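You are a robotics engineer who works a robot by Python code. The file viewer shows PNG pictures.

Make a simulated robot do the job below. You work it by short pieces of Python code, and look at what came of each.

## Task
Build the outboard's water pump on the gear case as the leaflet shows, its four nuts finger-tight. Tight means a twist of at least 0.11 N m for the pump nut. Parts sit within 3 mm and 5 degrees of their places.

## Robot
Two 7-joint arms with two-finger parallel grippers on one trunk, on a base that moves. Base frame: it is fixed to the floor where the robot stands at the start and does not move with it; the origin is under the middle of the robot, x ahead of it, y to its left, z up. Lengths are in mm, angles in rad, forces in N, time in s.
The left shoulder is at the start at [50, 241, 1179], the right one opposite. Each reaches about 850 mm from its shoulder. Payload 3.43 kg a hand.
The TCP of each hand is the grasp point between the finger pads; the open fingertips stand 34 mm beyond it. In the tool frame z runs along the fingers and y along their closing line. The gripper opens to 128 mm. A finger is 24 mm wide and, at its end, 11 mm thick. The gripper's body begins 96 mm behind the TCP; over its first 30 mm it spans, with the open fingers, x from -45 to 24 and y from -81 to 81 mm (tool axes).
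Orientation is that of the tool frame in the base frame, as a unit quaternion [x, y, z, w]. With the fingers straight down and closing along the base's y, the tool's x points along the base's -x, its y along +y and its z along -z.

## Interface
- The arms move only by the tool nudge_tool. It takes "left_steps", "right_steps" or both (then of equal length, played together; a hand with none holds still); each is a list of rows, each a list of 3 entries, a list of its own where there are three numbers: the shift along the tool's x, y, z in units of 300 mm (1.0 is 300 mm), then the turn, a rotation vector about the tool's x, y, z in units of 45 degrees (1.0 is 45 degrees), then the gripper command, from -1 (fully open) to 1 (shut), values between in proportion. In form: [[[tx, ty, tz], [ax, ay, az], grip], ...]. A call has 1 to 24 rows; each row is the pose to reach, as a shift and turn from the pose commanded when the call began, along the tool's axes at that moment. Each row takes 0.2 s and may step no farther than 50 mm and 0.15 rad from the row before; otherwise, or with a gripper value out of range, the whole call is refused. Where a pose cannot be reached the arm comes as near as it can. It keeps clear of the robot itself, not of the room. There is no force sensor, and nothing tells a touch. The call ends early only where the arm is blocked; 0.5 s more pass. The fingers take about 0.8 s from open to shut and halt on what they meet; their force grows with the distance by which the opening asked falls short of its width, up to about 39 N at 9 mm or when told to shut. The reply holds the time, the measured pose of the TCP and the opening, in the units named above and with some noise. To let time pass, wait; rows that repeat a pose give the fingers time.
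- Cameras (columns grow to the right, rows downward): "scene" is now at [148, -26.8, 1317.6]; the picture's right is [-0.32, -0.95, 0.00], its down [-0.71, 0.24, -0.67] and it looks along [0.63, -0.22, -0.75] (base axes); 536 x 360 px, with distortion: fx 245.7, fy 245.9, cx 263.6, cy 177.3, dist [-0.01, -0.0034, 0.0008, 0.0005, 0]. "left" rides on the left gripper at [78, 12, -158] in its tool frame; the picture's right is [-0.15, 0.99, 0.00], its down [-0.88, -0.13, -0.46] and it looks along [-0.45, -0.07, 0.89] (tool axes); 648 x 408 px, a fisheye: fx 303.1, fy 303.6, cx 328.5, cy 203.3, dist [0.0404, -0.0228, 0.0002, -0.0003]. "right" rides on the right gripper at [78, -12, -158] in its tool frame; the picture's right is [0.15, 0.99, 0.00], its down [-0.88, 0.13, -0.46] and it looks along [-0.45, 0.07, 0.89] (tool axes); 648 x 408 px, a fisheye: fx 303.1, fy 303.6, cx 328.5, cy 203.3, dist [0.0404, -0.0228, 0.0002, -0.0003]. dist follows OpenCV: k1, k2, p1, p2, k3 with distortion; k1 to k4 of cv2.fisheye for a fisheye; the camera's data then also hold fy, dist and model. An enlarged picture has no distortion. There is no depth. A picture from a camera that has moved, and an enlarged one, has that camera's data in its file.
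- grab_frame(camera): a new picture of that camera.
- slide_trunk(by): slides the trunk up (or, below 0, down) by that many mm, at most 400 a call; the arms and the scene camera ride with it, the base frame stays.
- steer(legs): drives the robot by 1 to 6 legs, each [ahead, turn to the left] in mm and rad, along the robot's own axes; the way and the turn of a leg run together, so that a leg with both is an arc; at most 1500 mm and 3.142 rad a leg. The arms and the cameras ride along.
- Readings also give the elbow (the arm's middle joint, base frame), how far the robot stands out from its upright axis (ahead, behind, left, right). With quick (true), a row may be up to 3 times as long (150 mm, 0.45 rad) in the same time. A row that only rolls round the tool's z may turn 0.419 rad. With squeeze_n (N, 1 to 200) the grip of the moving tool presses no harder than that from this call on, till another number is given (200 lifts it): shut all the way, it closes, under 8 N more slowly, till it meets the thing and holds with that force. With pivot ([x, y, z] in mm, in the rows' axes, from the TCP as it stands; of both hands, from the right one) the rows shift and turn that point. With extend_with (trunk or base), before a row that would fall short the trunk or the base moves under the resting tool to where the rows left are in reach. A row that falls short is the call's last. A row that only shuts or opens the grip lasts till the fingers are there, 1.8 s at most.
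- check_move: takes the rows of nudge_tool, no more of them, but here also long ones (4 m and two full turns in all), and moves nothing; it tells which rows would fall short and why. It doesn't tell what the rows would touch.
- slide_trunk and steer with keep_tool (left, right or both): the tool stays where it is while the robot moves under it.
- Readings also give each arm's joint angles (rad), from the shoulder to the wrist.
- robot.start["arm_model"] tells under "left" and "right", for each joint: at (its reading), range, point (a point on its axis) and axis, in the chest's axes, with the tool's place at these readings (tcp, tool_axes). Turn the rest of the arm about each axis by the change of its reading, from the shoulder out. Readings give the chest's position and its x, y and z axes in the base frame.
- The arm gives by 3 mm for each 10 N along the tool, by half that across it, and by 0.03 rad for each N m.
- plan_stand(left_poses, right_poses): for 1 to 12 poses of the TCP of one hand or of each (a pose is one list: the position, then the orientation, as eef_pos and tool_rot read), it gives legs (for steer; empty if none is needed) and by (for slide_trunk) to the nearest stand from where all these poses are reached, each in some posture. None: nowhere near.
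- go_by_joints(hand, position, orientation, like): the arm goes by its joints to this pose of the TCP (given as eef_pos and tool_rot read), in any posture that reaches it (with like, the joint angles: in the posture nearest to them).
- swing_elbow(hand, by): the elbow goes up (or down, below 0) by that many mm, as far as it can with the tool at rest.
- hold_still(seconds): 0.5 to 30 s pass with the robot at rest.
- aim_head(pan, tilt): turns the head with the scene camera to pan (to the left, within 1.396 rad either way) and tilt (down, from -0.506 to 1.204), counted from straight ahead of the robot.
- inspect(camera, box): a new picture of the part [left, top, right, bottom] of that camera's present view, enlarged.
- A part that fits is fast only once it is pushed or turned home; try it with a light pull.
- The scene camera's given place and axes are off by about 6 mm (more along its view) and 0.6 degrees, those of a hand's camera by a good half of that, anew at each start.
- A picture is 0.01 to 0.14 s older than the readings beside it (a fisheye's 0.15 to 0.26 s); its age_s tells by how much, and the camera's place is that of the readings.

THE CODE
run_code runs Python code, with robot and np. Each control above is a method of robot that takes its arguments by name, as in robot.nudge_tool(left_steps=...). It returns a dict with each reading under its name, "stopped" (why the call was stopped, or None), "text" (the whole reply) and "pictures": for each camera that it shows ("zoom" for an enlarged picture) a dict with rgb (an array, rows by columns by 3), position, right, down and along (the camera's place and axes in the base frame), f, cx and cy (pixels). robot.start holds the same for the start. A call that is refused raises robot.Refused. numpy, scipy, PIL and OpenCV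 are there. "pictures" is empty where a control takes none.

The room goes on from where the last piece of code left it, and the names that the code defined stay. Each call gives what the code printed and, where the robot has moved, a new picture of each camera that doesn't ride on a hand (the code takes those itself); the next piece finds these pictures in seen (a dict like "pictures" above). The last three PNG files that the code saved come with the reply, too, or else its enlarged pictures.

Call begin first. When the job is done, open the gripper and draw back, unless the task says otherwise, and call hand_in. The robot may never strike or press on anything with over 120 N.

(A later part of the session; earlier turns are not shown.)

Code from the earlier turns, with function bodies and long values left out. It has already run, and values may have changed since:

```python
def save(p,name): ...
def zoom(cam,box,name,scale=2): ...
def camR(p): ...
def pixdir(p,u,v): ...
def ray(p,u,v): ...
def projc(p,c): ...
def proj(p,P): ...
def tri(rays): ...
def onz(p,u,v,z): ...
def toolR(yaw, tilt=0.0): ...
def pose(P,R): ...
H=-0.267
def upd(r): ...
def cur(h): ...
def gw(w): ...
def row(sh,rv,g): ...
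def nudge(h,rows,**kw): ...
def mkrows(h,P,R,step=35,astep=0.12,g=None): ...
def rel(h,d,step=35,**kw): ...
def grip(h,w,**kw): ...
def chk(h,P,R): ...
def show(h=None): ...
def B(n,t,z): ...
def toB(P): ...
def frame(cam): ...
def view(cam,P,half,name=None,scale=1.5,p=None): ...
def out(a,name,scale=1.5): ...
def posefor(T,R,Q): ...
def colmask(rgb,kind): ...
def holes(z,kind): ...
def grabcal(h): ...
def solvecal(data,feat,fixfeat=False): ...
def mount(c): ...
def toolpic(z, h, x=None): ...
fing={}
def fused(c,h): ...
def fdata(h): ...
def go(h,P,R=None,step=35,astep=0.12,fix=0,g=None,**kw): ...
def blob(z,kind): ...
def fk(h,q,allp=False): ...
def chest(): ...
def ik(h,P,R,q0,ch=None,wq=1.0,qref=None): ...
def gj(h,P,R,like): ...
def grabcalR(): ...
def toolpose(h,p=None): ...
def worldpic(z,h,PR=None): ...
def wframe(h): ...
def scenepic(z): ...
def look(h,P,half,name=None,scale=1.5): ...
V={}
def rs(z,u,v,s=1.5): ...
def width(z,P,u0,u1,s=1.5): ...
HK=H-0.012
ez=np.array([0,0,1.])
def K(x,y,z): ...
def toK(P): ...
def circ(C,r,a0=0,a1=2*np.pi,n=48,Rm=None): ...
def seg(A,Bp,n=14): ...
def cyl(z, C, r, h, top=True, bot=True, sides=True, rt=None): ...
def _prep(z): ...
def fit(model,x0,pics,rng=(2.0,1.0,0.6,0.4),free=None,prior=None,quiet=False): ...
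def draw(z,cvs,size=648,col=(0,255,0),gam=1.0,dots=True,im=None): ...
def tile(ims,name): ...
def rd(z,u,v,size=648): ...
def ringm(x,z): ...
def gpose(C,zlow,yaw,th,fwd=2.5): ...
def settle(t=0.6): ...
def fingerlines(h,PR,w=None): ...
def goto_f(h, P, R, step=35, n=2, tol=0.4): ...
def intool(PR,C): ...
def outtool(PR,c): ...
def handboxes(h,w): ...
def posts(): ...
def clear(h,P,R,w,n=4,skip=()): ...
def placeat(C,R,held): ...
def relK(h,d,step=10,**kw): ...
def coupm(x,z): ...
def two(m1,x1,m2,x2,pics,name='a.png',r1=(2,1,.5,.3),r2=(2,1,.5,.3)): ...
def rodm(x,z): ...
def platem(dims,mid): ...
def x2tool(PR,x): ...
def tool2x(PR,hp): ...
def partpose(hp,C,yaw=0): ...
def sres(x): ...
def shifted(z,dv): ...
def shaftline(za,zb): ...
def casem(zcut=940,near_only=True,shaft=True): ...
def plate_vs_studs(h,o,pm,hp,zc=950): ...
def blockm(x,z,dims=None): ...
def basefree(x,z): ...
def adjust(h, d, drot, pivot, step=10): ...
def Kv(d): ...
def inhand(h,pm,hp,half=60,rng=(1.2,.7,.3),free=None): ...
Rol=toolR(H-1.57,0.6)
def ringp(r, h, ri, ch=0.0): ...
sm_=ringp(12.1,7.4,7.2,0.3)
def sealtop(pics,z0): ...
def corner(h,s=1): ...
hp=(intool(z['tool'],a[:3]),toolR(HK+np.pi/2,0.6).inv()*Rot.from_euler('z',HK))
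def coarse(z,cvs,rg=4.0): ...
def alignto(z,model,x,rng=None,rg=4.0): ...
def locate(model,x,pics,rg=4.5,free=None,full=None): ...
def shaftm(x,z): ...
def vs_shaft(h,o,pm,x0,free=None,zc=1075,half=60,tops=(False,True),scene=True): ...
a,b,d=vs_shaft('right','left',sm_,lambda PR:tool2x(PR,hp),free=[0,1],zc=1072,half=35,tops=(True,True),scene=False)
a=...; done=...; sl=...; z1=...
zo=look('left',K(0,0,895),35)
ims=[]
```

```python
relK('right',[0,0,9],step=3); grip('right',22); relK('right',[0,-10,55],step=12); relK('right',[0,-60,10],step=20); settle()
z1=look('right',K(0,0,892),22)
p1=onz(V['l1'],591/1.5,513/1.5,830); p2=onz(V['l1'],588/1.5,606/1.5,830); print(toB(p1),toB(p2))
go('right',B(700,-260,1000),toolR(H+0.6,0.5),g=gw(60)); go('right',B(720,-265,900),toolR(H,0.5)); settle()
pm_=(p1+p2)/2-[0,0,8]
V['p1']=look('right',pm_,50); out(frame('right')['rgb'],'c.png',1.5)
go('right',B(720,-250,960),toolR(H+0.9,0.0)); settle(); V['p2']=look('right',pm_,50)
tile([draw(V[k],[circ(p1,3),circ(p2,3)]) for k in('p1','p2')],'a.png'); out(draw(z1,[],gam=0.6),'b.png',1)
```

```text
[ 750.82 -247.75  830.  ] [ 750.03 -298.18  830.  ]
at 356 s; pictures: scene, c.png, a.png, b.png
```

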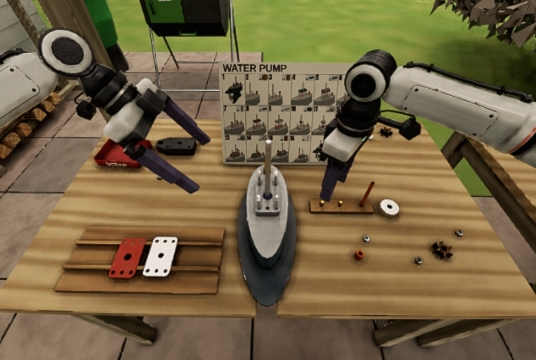

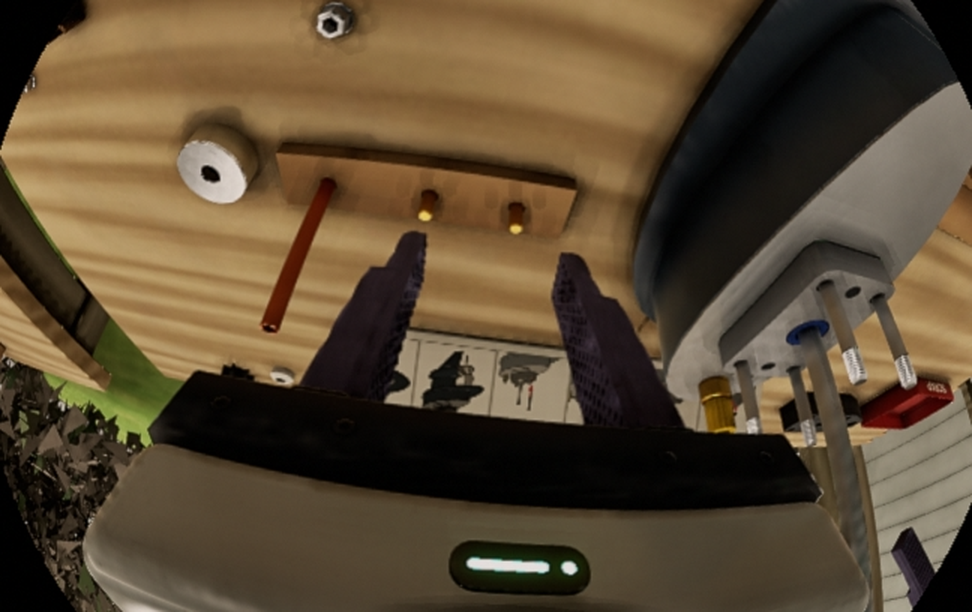

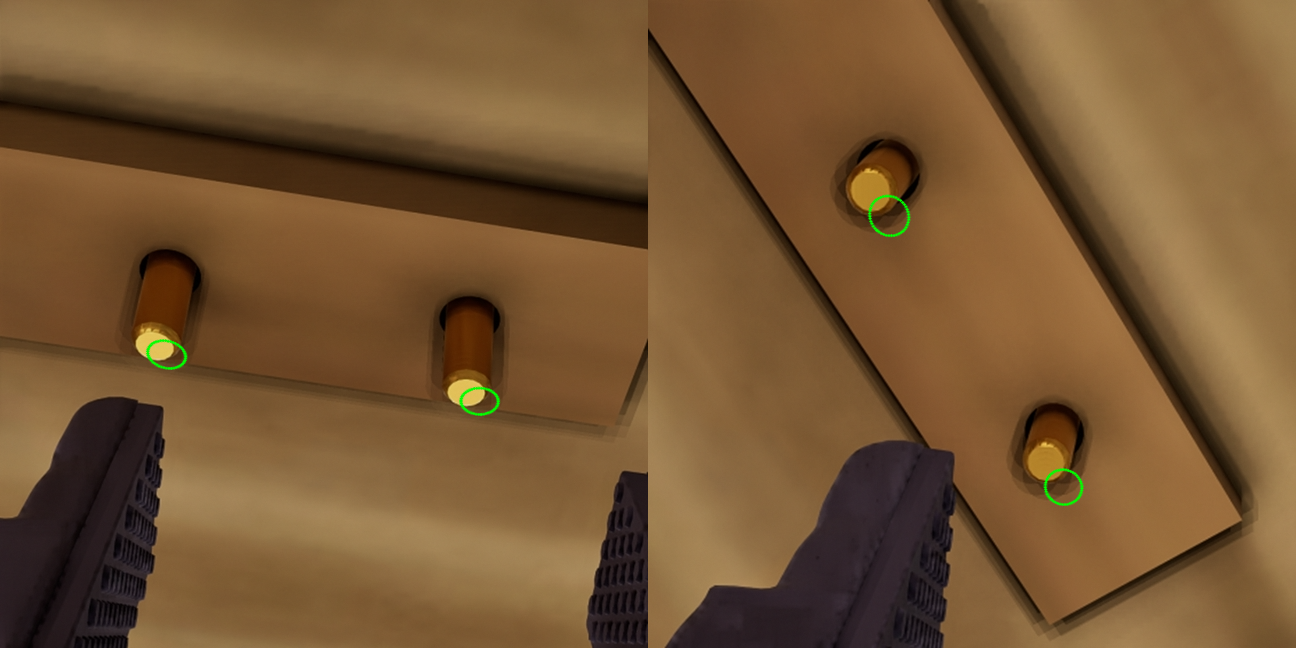

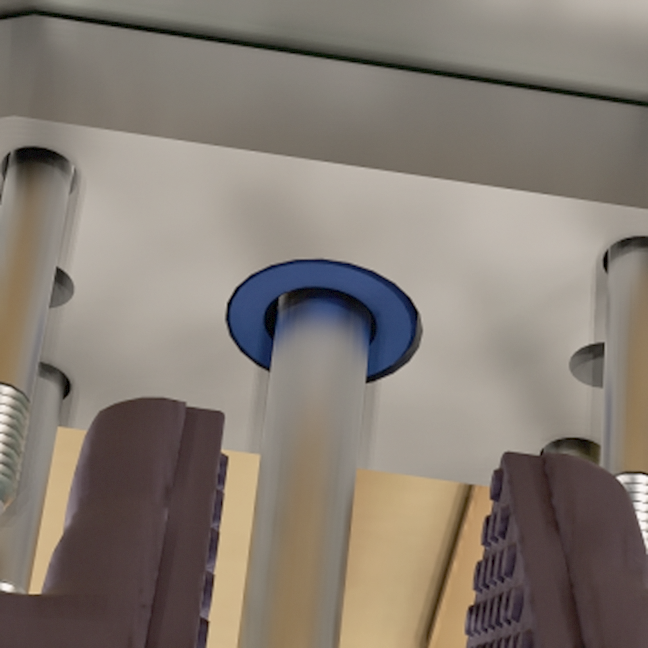

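```python
p1,e=tri([rd(V['p1'],466,392),rd(V['p2'],1047-648,460)]); print(toB(p1),e)
p2,e=tri([rd(V['p1'],154.5,346),rd(V['p2'],871-648,189)]); print(toB(p2),e)
h1,e=tri([rd(V['p1'],470,317),rd(V['p2'],1054-648,431)]); print(toB(h1),e)
h2,e=tri([rd(V['p1'],170,270),rd(V['p2'],888-648,171)]); print(toB(h2),e)
print('dia',width(V['p1'],p1-5*ez,444,493,1),'hole',width(V['p1'],h1,440,500,1))
tt=tri([rs(V['l2'],563,739),rs(V['l1'],629,942)]); print('tube',toB(tt[0]),tt[1])
tb=onz(V['l2'],538/1.5,540/1.5,810); print(toB(tb)); o,dv=rs(V['l2'],563,739); print(toB(o+dv*((tb-o)[:2]@dv[:2])/(dv[:2]@dv[:2])))
# finger thickness profile from the calibration pictures
w,zf=fing[(21,1)]; q=toolpic(zf,'left')
for u,v in[(912,147),(1035,147),(1055,200),(1083,334),(1148,334),(1200,520),(1243,645),(945,640)]:
    o,dv=ray(q,u-648,v); print((u,v),o+dv*(12-o[0])/dv[0]-[0,w/2+0.5,0])
```

```text
[ 751.49 -251.03  827.31] [1.25, 1.25]
[ 751.12 -301.53  827.04] [1.14, 1.14]
[ 752.17 -250.68  809.07] [1.13, 1.13]
[ 751.63 -301.46  808.62] [0.95, 0.95]
dia 8.037339999350676 hole 10.15796438129691
tube [ 750.42 -366.7   909.48] [0.48, 0.48]
[ 749.42 -368.28  810.  ]
[ 750.02 -368.3   909.02]
(912, 147) [12.    0.95 34.57]
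(1035, 147) [12.   11.37 30.51]
(1055, 200) [12.   12.14 18.07]
(1083, 334) [12.   12.21 -7.6 ]
(1148, 334) [12.   16.67 -8.99]
(1200, 520) [ 12.    16.88 -35.79]
(1243, 645) [ 12.    17.43 -50.02]
(945, 640) [ 12.     1.08 -45.74]
at 356 s; pictures: none, as the robot has not moved
```

```python
def handboxes(h,w):
    sy=1 if h=='left' else -1; b={}
    for s in(-1,1):
        b['tip%+d'%s]=([-12,min(s*w/2,s*(w/2+12.2)),-7],[12,max(s*w/2,s*(w/2+12.2)),34])
        b['fin%+d'%s]=([-13,min(s*w/2,s*(w/2+17.5)),-96],[13,max(s*w/2,s*(w/2+17.5)),-7])
    b['body']=([-45,-81,-126],[24,81,-96]); b['upper']=([-50,-81,-165],[45,81,-126]); b['wrist']=([-50,-50,-290],[50,50,-165])
    b['cam']=([55,sy*14-30,-200],[115,sy*14+30,-135]); return b
_posts=posts
def posts():
    o=_posts(); o['tube']=(B(750,-368,800),B(750,-368,910),5); return o
thp=-0.295; Rpin=toolR(HK-np.pi/2,thp); xp=-5.5
def pinpose(top,depth=8): return np.array(top)-depth*ez-Rpin.apply([xp,0,34]),Rpin
for sx in(-1,1):
    for zt in(924,916,910):
        P,R=pinpose(K(36*sx,0,zt)); print(sx,zt,clear('right',P,R,7.3,n=5),ik('right',P,R,np.array([1.3,0.8,-1.2,1.7,1.6,-1.5,2.4]))[0])
for p in(p1,p2):
    P,R=pinpose(p); print(clear('right',P,R,24,n=2))
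go('left',B(700,110,1030),Rol)
P,R=pinpose(p1); print(chk('right',P+[0,0,100],R))
go('right',B(720,-260,1000),toolR(H,0),g=gw(26)); go('right',P+[0,0,100],R); print(goto_f('right',P+[0,0,16],R,n=1,step=20)); settle()
def pinm(x,z): return [circ(x[:3],2.95,n=30),circ(np.array(x[:3])-ez,4,n=36)]
z=look('right',p1,25); x=locate(pinm,p1,[z],free=[0,1]); print(toB(x))
out(draw(z,pinm(x,z)+fingerlines('right',z['tool'])),'a.png',1); show('right')
```

```text
-1 924 [(0.9, 'stud-1+1', 'tip+1'), (0.9, 'stud-1+1', 'tip-1'), (2.7, 'stud-1-1', 'tip+1'), (2.7, 'stud-1-1', 'tip-1'), (3.6, 'shaft', 'body')] [ 1.26  0.44 -1.32  1.64  1.41 -1.43  2.74]
-1 916 [(0.9, 'stud-1+1', 'tip+1'), (0.9, 'stud-1+1', 'tip-1'), (0.9, 'stud-1-1', 'tip+1'), (0.9, 'stud-1-1', 'tip-1'), (2.3, 'stud-1-1', 'fin+1')] [ 1.25  0.44 -1.33  1.63  1.4  -1.42  2.74]
-1 910 [(-2.4, 'shaft', 'upper'), (-0.3, 'stud-1-1', 'fin+1'), (-0.3, 'stud-1-1', 'fin-1'), (0.1, 'stud-1-1', 'tip+1'), (0.1, 'stud-1-1', 'tip-1')] [ 1.24  0.44 -1.33  1.63  1.39 -1.41  2.73]
1 924 [(0.9, 'stud+1+1', 'tip+1'), (0.9, 'stud+1+1', 'tip-1'), (2.7, 'stud+1-1', 'tip+1'), (2.7, 'stud+1-1', 'tip-1'), (3.6, 'shaft', 'body')] [ 1.32  0.32 -1.32  1.28  1.46 -1.42  2.51]
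1 916 [(0.9, 'stud+1+1', 'tip+1'), (0.9, 'stud+1+1', 'tip-1'), (0.9, 'stud+1-1', 'tip+1'), (0.9, 'stud+1-1', 'tip-1'), (2.3, 'stud+1-1', 'fin+1')] [ 1.3   0.32 -1.32  1.28  1.45 -1.41  2.5 ]
1 910 [(-2.4, 'shaft', 'upper'), (-0.3, 'stud+1-1', 'fin+1'), (-0.3, 'stud+1-1', 'fin-1'), (0.1, 'stud+1-1', 'tip+1'), (0.1, 'stud+1-1', 'tip-1')] [ 1.29  0.32 -1.33  1.27  1.45 -1.4   2.5 ]
[(42.0, 'tube', 'body'), (51.8, 'tube', 'upper')]
[(18.6, 'tube', 'body'), (26.9, 'tube', 'fin-1')]
every row is in reach
(array([-1.18,  3.07,  0.63]), array([ 0.04, -0.12, -0.07]))
  fit median res 0.04, used 0.95
[ 751.06 -250.37  827.31]
right [656.4, -440.4, 870.0] [0.79, 0.595, 0.119, -0.087] w 25.8 j [1.112, 0.649, -1.26, 1.379, 1.44, -1.33, 2.244] elb [355.9, -614.6, 1115.1]
base [186.0, -145.4, -0.251] chest [185.1, -142.7, 1225.4] t 363.7
at 364 s; pictures: scene, a.png
```

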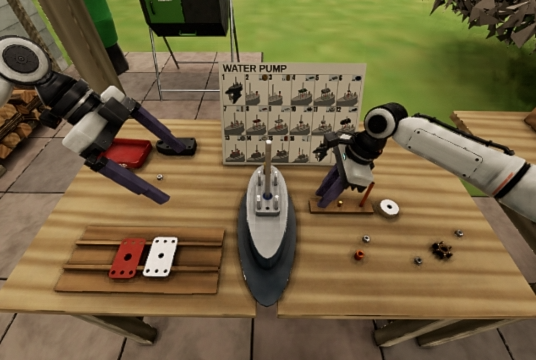

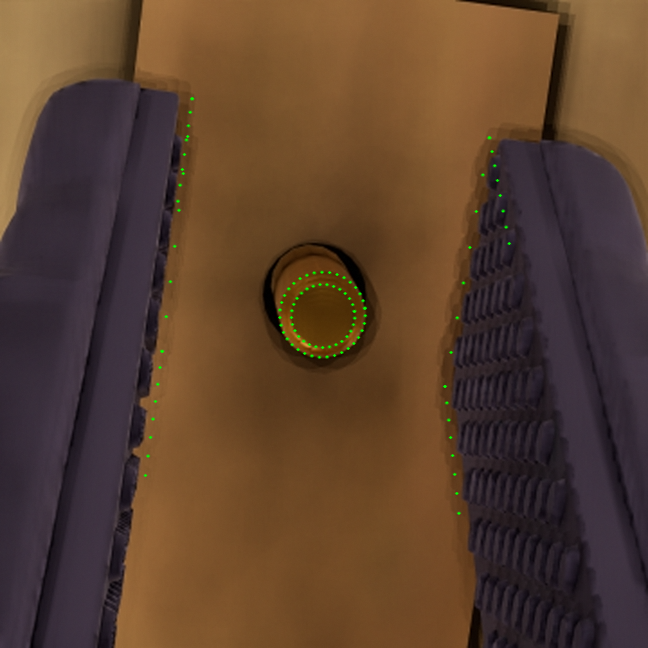

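```python
def servo(h,C,PR,want,extra=(0,0,0),step=6):
    # move so that world point C (seen from tool pose PR) comes to tool coordinates want
    dv=np.array(C)-outtool(PR,want)+np.array(extra); rel(h,dv,step=step); return dv
want=np.array([xp,0,34])+Rpin.inv().apply(8*ez)
print(servo('right',x,z['tool'],want,[0,0,2])); settle()
z=look('right',p1,25); x=locate(pinm,p1,[z],free=[0,1]); print(toB(x),intool(z['tool'],x),want)
print(servo('right',x,z['tool'],want)); print(grip('right',0,squeeze_n=12)); settle()
z0=look('right',p1,25); x=locate(pinm,p1,[z0],free=[0,1]); held=intool(z0['tool'],x); print(held)
rel('right',[0,0,16],step=3); rel('right',[0,0,110],step=20); settle()
xx=outtool(toolpose('right'),held); z=look('right',xx,25)
zs=look('scene',xx-10*ez,40)
tile([draw(z0,pinm(x,z0),size=500),draw(z,pinm(outtool(z['tool'],held),z),size=500),draw(zs,[],size=500)],'a.png'); show('right')
```

```text
[  0.9   -2.43 -14.94]
  fit median res 0.03, used 0.98
[ 751.85 -250.34  827.31] [-4.38  0.66 27.29] [-3.17  0.   26.35]
[ 0.4  -1.03 -1.26]
6.6
  fit median res 0.10, used 0.74
[-1.99  0.87 26.6 ]
right [658.4, -447.4, 978.9] [0.79, 0.595, 0.117, -0.091] w 6.6 j [1.295, 0.682, -1.213, 1.447, 1.555, -1.522, 2.318] elb [364.8, -625.3, 1166.8]
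base [186.0, -145.4, -0.251] chest [185.2, -143.1, 1225.9] t 371.7
at 372 s; pictures: scene, a.png
```

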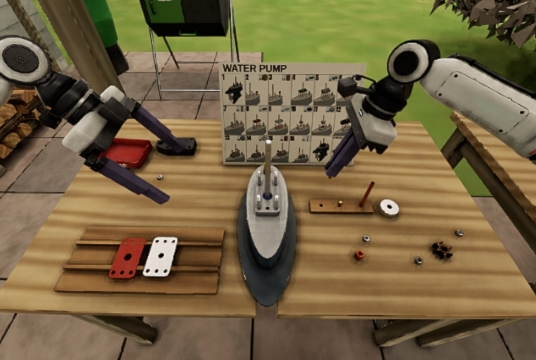

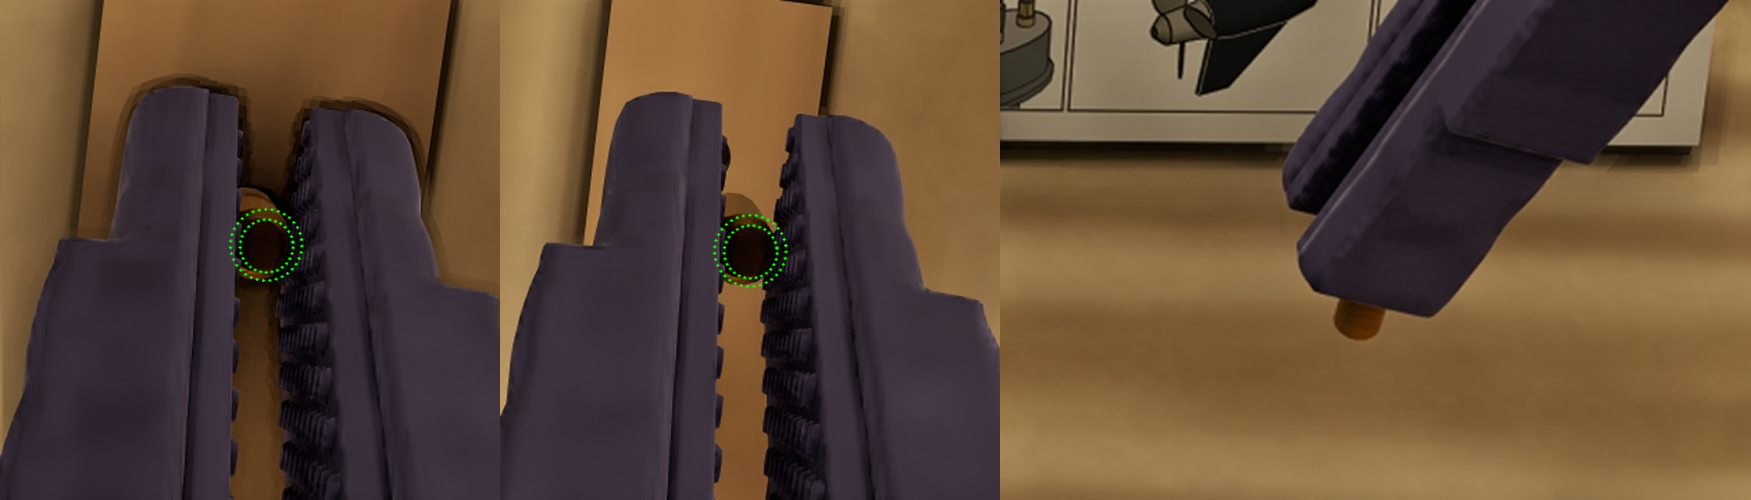

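```python
P=placeat(K(36.3,0.5,975),Rpin,held)
go('right',K(36,-80,1030),Rpin); go('right',P+[0,0,8],Rpin,step=20); print(goto_f('right',P,Rpin,step=10,n=1))
Ro2=toolR(HK-1.0,0.85); Po=K(36-75,0+118,985); print(chk('left',Po,Ro2),clear('left',Po,Ro2,128,n=2))
go('left',Po,Ro2); settle(); show()
zo=look('left',K(36,0,930),55); z=look('right',K(36,0,925),35)
C=outtool(z['tool'],held)
def holem(x,z): return [circ(x[:3],4.5,n=36)]
tile([draw(zo,cyl(zo,C,4,27)+holem(K(36,0,892.5),zo)),draw(z,cyl(z,C,4,27)+holem(K(36,0,892.5),z),gam=0.7)],'a.png')
```

```text
(array([-0.58, -1.29,  1.32]), array([ 0.13,  0.2 , -0.01]))
every row is in reach [(57.2, 'stud-1+1', 'tip-1'), (86.0, 'stud-1-1', 'tip-1')]
left [665.0, -164.4, 984.6] [0.545, 0.731, -0.245, 0.329] w 128.1 j [0.995, 1.025, -1.204, 2.093, 1.274, -0.75, -0.028] elb [508.2, 286.9, 1141.5]
right [700.4, -302.2, 1002.4] [0.79, 0.596, 0.117, -0.091] w 6.6 j [1.367, 0.314, -1.244, 1.299, 1.482, -1.524, 2.536] elb [441.6, -537.1, 1174.1]
base [186.0, -145.4, -0.251] chest [185.8, -143.1, 1230.1] t 376.7
at 377 s; pictures: scene, a.png
```

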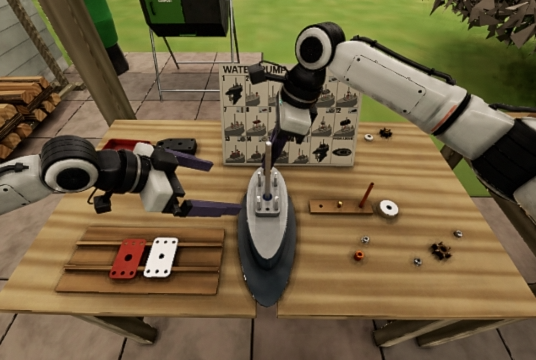

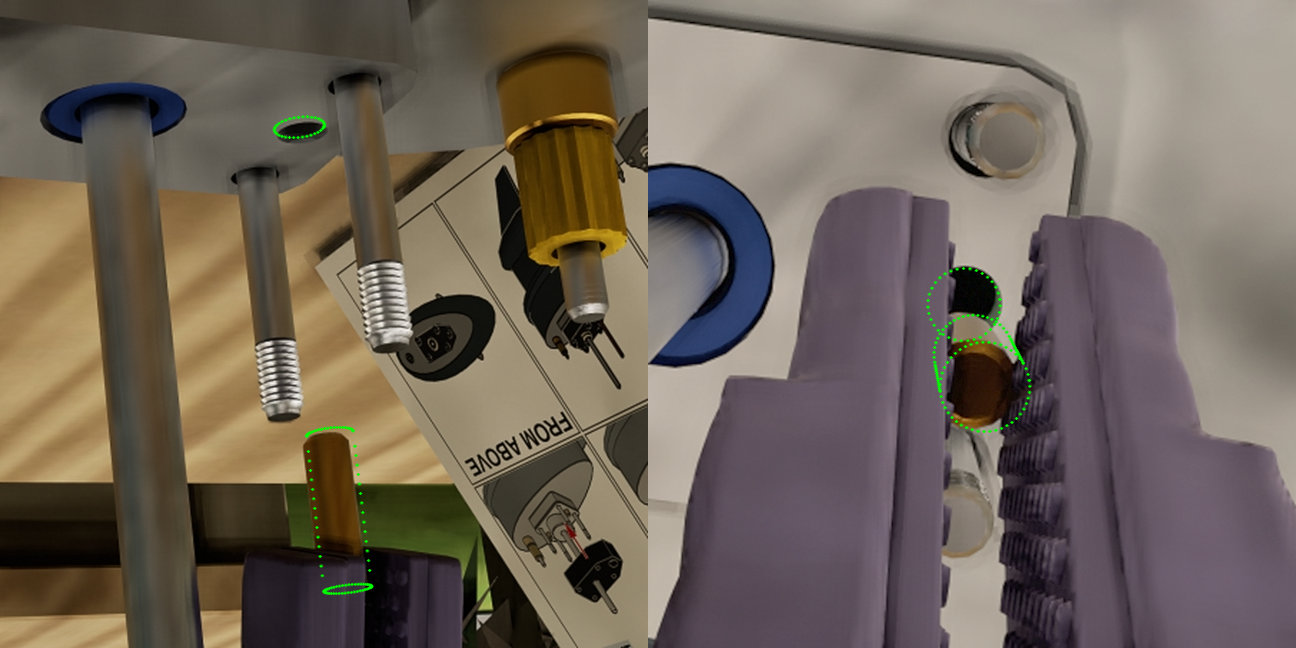

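```python
held=held+np.array([0.1,-0.3,0])
relK('right',[0.6,0.8,-22],step=6); settle(0.5); zo0=look('left',K(36,0,930),45)
relK('right',[0,0,-26],step=4); settle()
zo=look('left',K(36,0,910),30); z=look('right',K(36,0,905),22); C=outtool(z['tool'],held); print(toK(C))
zs=look('scene',K(10,0,1060),70)
tile([draw(zo,cyl(zo,C,4,27)+holem(K(36,0,892.5),zo)),draw(z,cyl(z,C,4,27)+holem(K(36,0,892.5),z),gam=0.7)],'a.png')
tile([draw(zo0,[],size=500),draw(zs,[],size=500)],'b.png')
```

```text
[ 32.08   0.68 927.39]
at 381 s; pictures: scene, a.png, b.png
```

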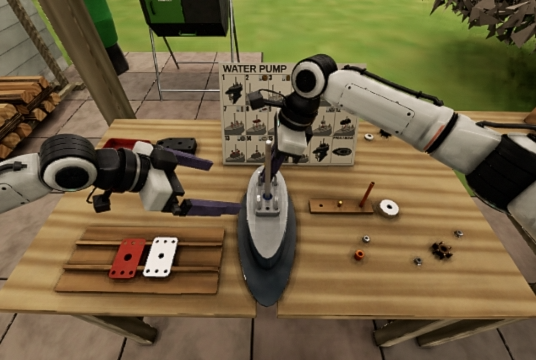

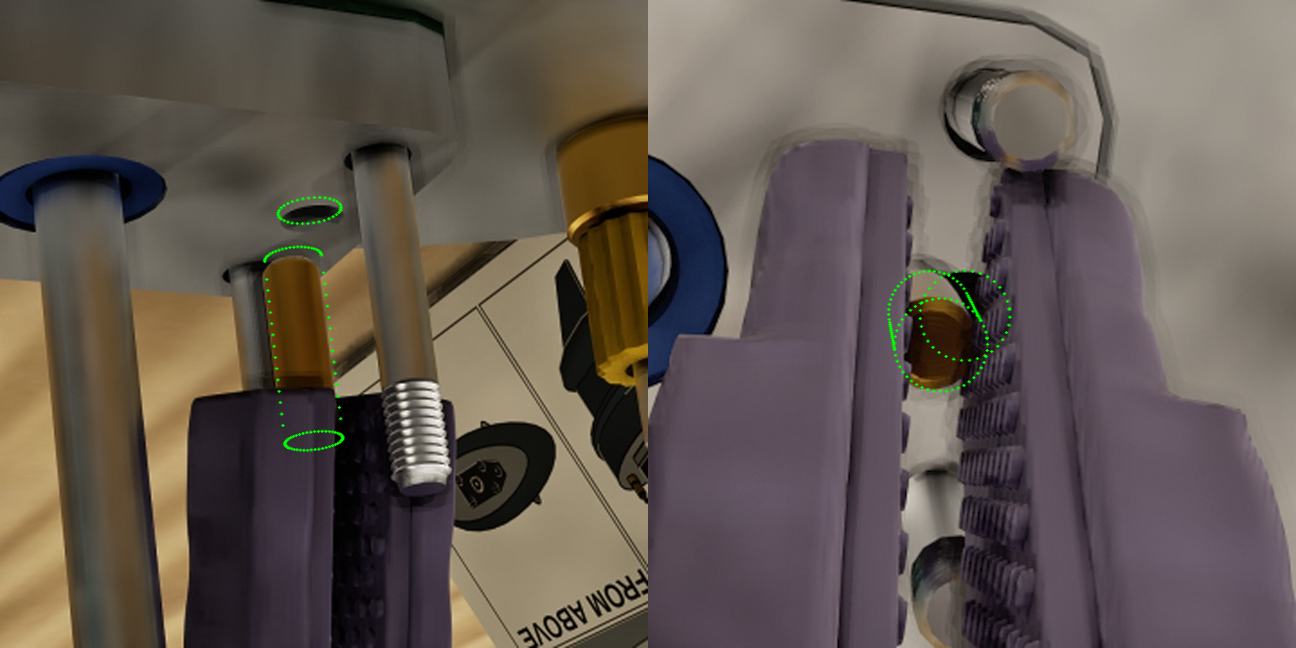

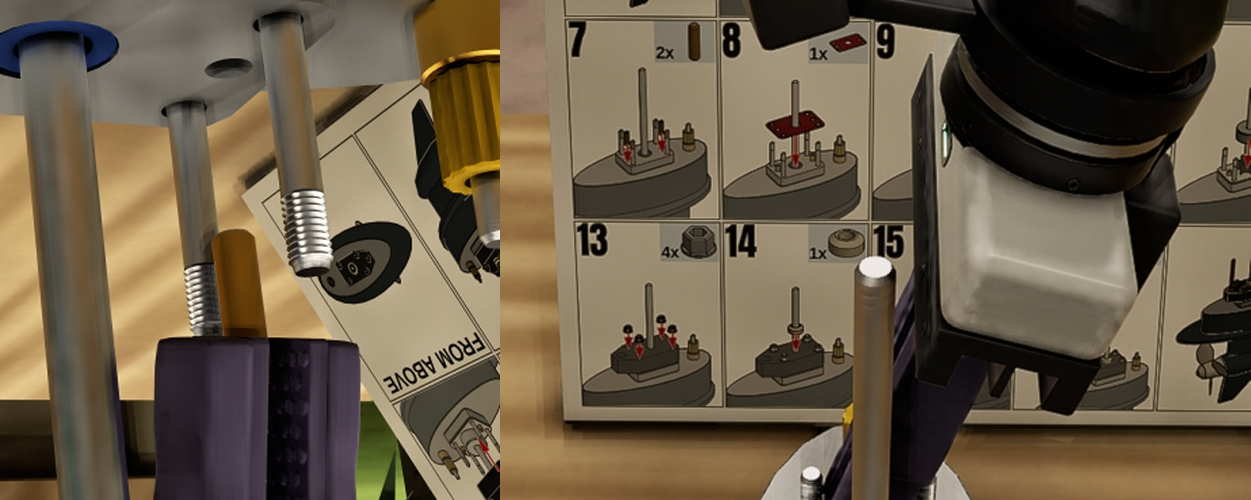

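```python
show('right'); relK('right',[3.8,-0.4,0],step=1.5); settle(); show('right')
zo=look('left',K(36,0,905),22); z=look('right',K(36,0,905),18); C=outtool(z['tool'],held); print(toK(C))
tile([draw(zo,cyl(zo,C,4,27)+holem(K(36,0,892.5),zo)),draw(z,cyl(z,C,4,27)+holem(K(36,0,892.5),z),gam=0.7)],'a.png')
```

```text
right [699.5, -301.4, 953.2] [0.79, 0.596, 0.117, -0.091] w 6.6 j [1.307, 0.319, -1.302, 1.297, 1.454, -1.435, 2.522] elb [435.1, -538.5, 1155.4]
base [186.0, -145.4, -0.251] chest [185.5, -143.3, 1226.7] t 380.7
right [702.6, -302.3, 955.0] [0.79, 0.596, 0.117, -0.091] w 6.6 j [1.312, 0.312, -1.299, 1.274, 1.457, -1.438, 2.505] elb [435.8, -537.7, 1156.0]
base [186.0, -145.4, -0.251] chest [185.5, -143.3, 1226.7] t 382.2
[ 36.72   0.29 928.51]
at 382 s; pictures: scene, a.png
```

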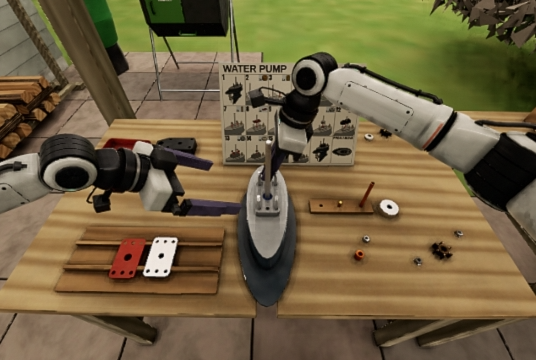

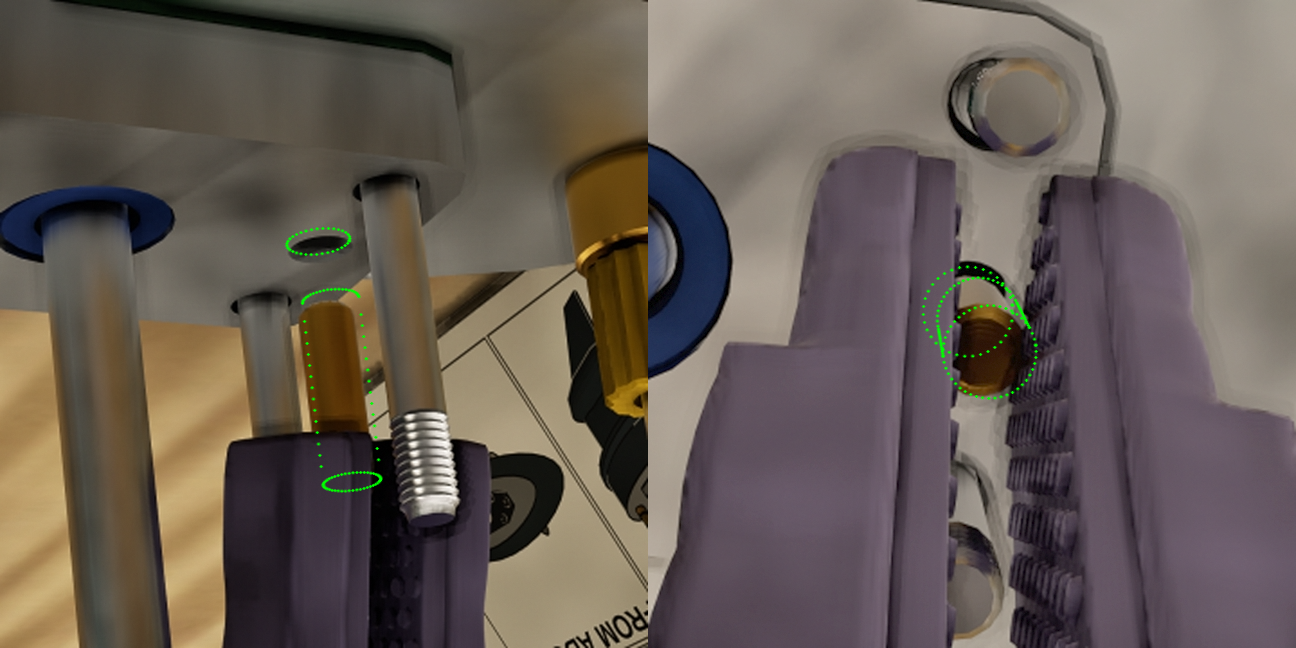

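```python
relK('right',[-0.5,-0.2,-8],step=2); settle()
zo=look('left',K(36,0,900),16); z=look('right',K(36,0,905),18); C=outtool(z['tool'],held); print(toK(C))
tile([draw(zo,[]),draw(z,[],gam=0.7)],'a.png')
```

```text
[ 37.21   0.08 920.76]
at 384 s; pictures: scene, a.png
```

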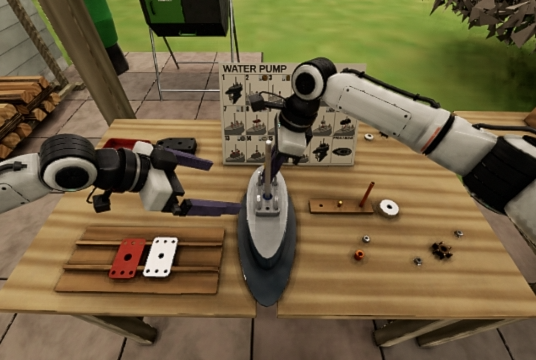

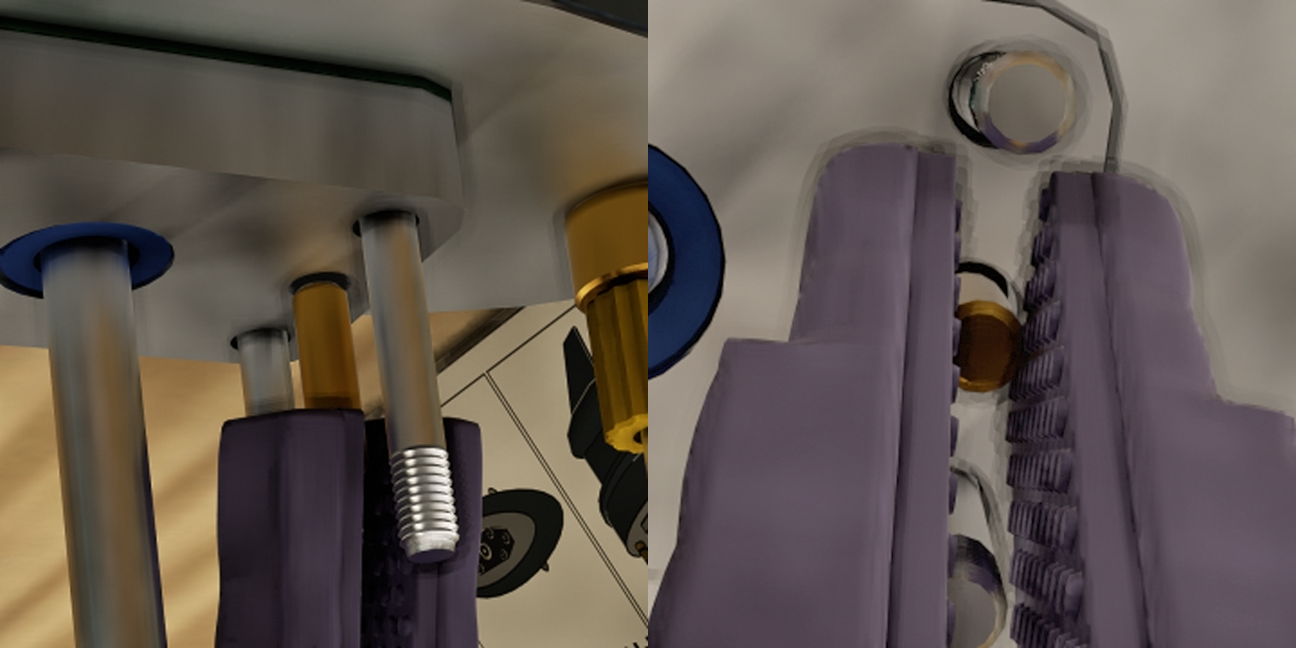

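```python
relK('right',[0,0.2,-6.5],step=1.5); settle(0.5); zo0=look('left',K(36,0,900),16)
print(grip('right',14)); settle(1.0); zo1=look('left',K(36,0,900),16)
relK('right',[0,-2,25],step=5); relK('right',[0,0,40],step=10); settle(0.5); zo=look('left',K(36,0,900),16)
tile([draw(z,[],size=520) for z in(zo0,zo1)]+[draw(zo,cyl(zo,K(36,0,903.5),4,11),size=520)],'a.png')
```

```text
13.6
at 391 s; pictures: scene, a.png
```

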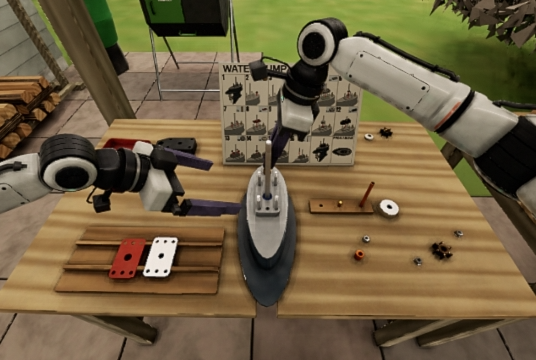

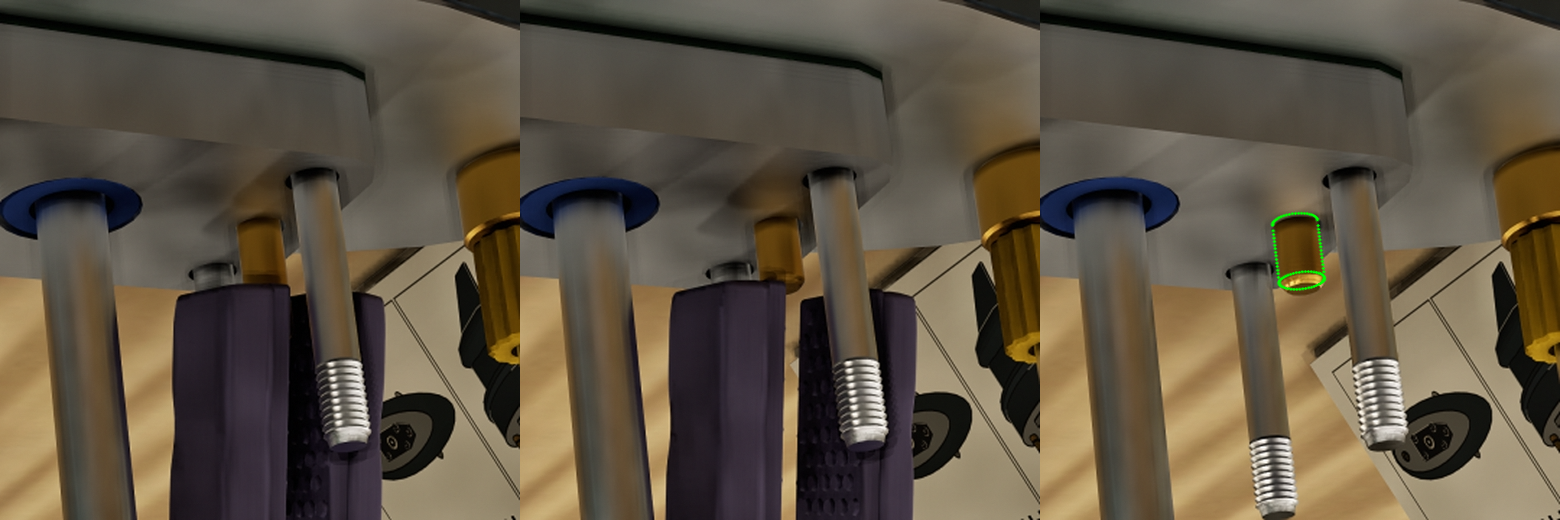

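```python
relK('right',[0,-80,45],step=20); grip('right',26)
P,R=pinpose(p2); go('right',P+[0,0,130],R); go('right',P+[0,0,50],R,step=20); print(goto_f('right',P+[0,0,16],R,n=1,step=12)); settle()
z=look('right',p2,25); x=locate(pinm,p2,[z],free=[0,1]); print(toB(x),toB(p2))
out(draw(z,pinm(x,z)+fingerlines('right',z['tool'])),'a.png',1); show('right')
```

```text
(array([-1.22, -0.33,  1.73]), array([ 0.34,  0.03, -0.44]))
  fit median res 0.03, used 0.98
[ 751.73 -301.13  827.04] [ 751.12 -301.53  827.04]
right [642.1, -493.3, 871.3] [0.792, 0.592, 0.12, -0.091] w 26.1 j [1.117, 0.756, -1.26, 1.37, 1.508, -1.33, 2.138] elb [329.9, -639.1, 1127.8]
base [186.0, -145.4, -0.251] chest [184.3, -143.7, 1225.4] t 397.6
at 398 s; pictures: scene, a.png
```

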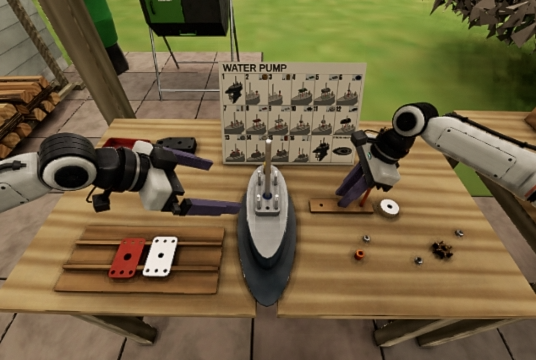

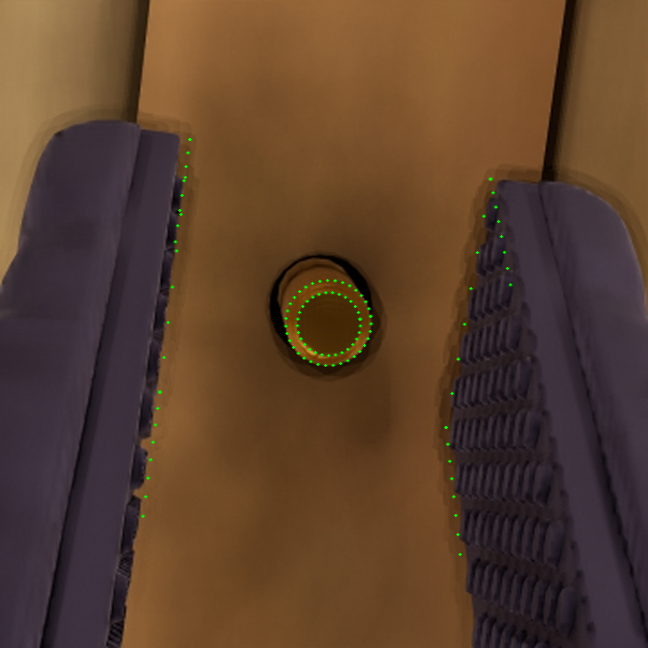

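```python
want=want+[0.3,0.4,0]
print(servo('right',x,z['tool'],want,[0,0,2])); settle()
z=look('right',p2,25); x=locate(pinm,p2,[z],free=[0,1]); print(toB(x),intool(z['tool'],x),want)
print(servo('right',x,z['tool'],want)); print(grip('right',0,squeeze_n=12)); settle()
z0=look('right',p2,25); x=locate(pinm,p2,[z0],free=[0,1]); held=intool(z0['tool'],x); print(held)
rel('right',[0,0,16],step=3); rel('right',[0,0,130],step=20)
P=placeat(K(-36,0.3,975),Rpin,held)
go('right',K(-36,-80,1030),Rpin); go('right',P+[0,0,8],Rpin,step=20); print(goto_f('right',P,Rpin,step=10,n=1))
Po=K(-100,130,985); print(chk('left',Po,Ro2)); go('left',Po,Ro2); settle(); show()
zo=look('left',K(-36,0,930),55); z=look('right',K(-36,0,925),30); C=outtool(z['tool'],held); print(toK(C))
tile([draw(zo,cyl(zo,C,4,27)+holem(K(-36,0,892.5),zo)),draw(z,cyl(z,C,4,27)+holem(K(-36,0,892.5),z),gam=0.7)],'a.png')
```

```text
[  1.47   0.32 -16.15]
  fit median res 0.03, used 0.97
[ 751.58 -301.24  827.04] [-4.01 -0.83 27.09] [-2.87  0.4  26.35]
[-1.43 -0.48 -1.04]
6.6
  fit median res 0.06, used 0.85
[-3.    1.1  25.32]
(array([0.33, 0.69, 0.64]), array([-0.37, -0.01,  0.06]))
every row is in reach
left [608.8, -135.9, 986.2] [0.544, 0.73, -0.248, 0.331] w 128.1 j [0.922, 1.19, -1.189, 2.318, 1.187, -0.709, 0.086] elb [472.8, 324.4, 1150.0]
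right [634.3, -281.0, 1000.6] [0.79, 0.596, 0.115, -0.087] w 6.5 j [1.339, 0.424, -1.26, 1.649, 1.477, -1.525, 2.775] elb [424.3, -568.2, 1165.9]
base [186.0, -145.4, -0.251] chest [185.9, -143.6, 1224.1] t 410.3
[-35.61   0.51 975.36]
at 410 s; pictures: scene, a.png
```

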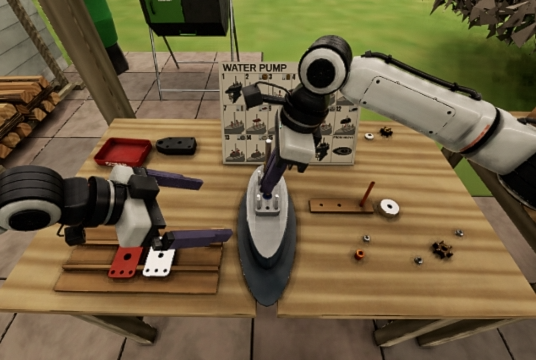

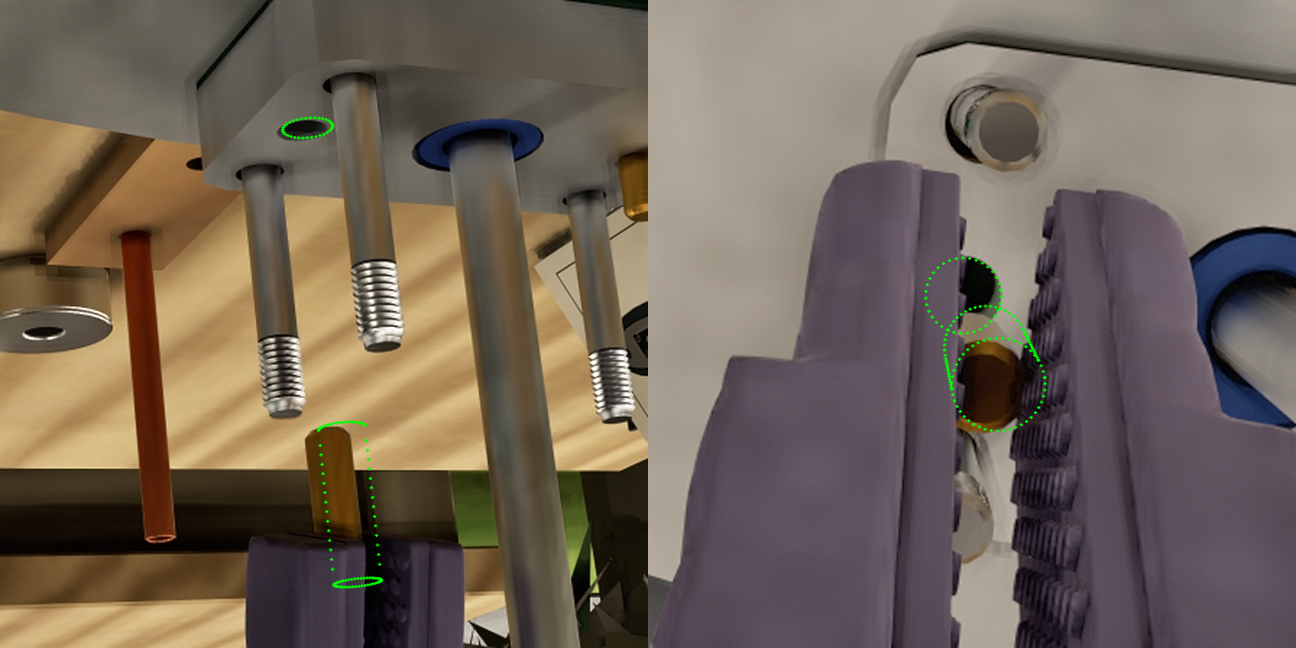

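```python
held=held+[0,-0.7,0]
relK('right',[0,-0.3,-22],step=6); settle(0.5); C=outtool(toolpose('right'),held); print(toK(C))
c=toK(C); relK('right',[np.clip(-36.3-c[0],-2,2)*0.7,np.clip(0.2-c[1],-2,2)*0.7,-25],step=4); settle()
zo=look('left',K(-36,0,905),22); z=look('right',K(-36,0,905),18); C=outtool(z['tool'],held); print(toK(C))
tile([draw(zo,cyl(zo,C,4,27)+holem(K(-36,0,892.5),zo)),draw(z,cyl(z,C,4,27)+holem(K(-36,0,892.5),z),gam=0.7)],'a.png')
```

```text
[-36.58   1.18 954.23]
[-36.     1.25 928.51]
at 414 s; pictures: scene, a.png
```

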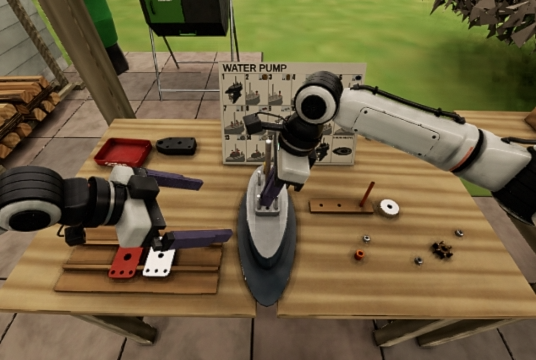

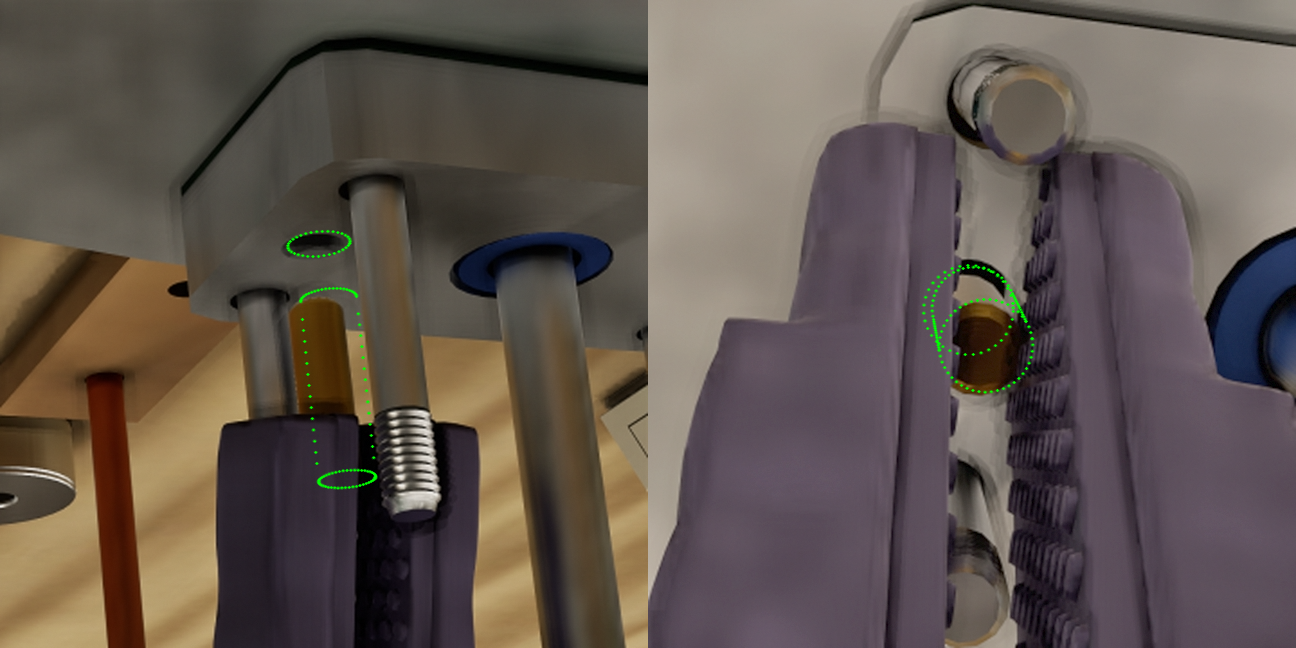

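```python
relK('right',[0.2,0,-8.5],step=2); settle()
zo=look('left',K(-36,0,900),16); z=look('right',K(-36,0,905),18); C=outtool(z['tool'],held); print(toK(C))
tile([draw(zo,[]),draw(z,[],gam=0.7)],'a.png')
```

```text
[-35.99   0.08 920.94]
at 416 s; pictures: scene, a.png
```

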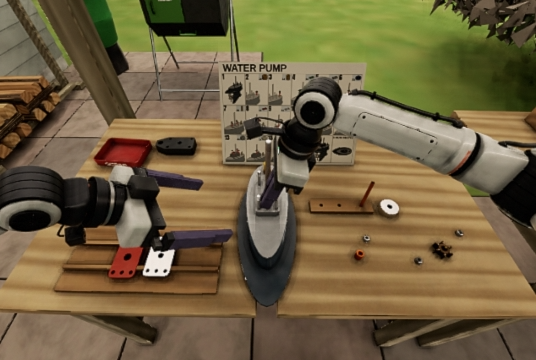

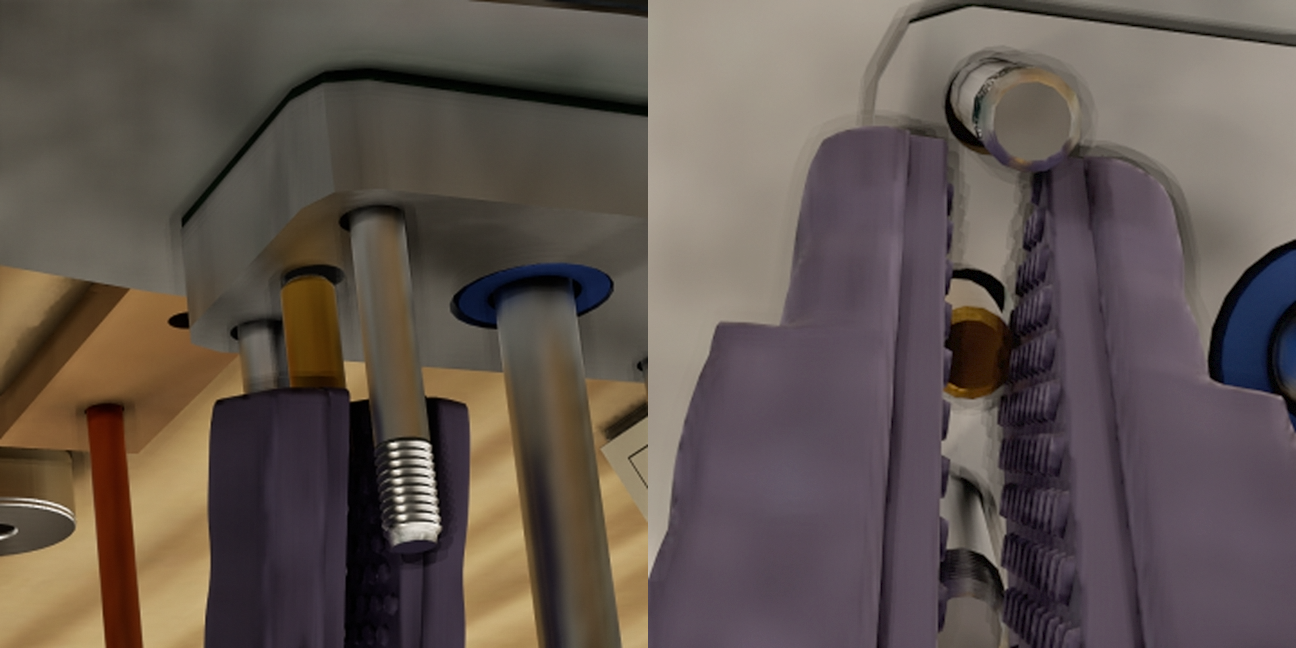

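```python
relK('right',[0.5,0.3,-0.5],step=1); relK('right',[0,0,-6],step=1.5); settle(0.5); zo0=look('left',K(-36,0,900),16)
print(grip('right',14)); settle(1.0); zo1=look('left',K(-36,0,900),16)
relK('right',[0,-2,25],step=5); relK('right',[0,0,40],step=10); relK('right',[0,-80,45],step=20); settle(0.5); zo=look('left',K(0,0,900),55)
tile([draw(z,[],size=520) for z in(zo0,zo1)]+[draw(zo,cyl(zo,K(36,0,903.5),4,11)+cyl(zo,K(-36,0,903.5),4,11),size=520)],'a.png')
```

```text
13.5
at 425 s; pictures: scene, a.png
```

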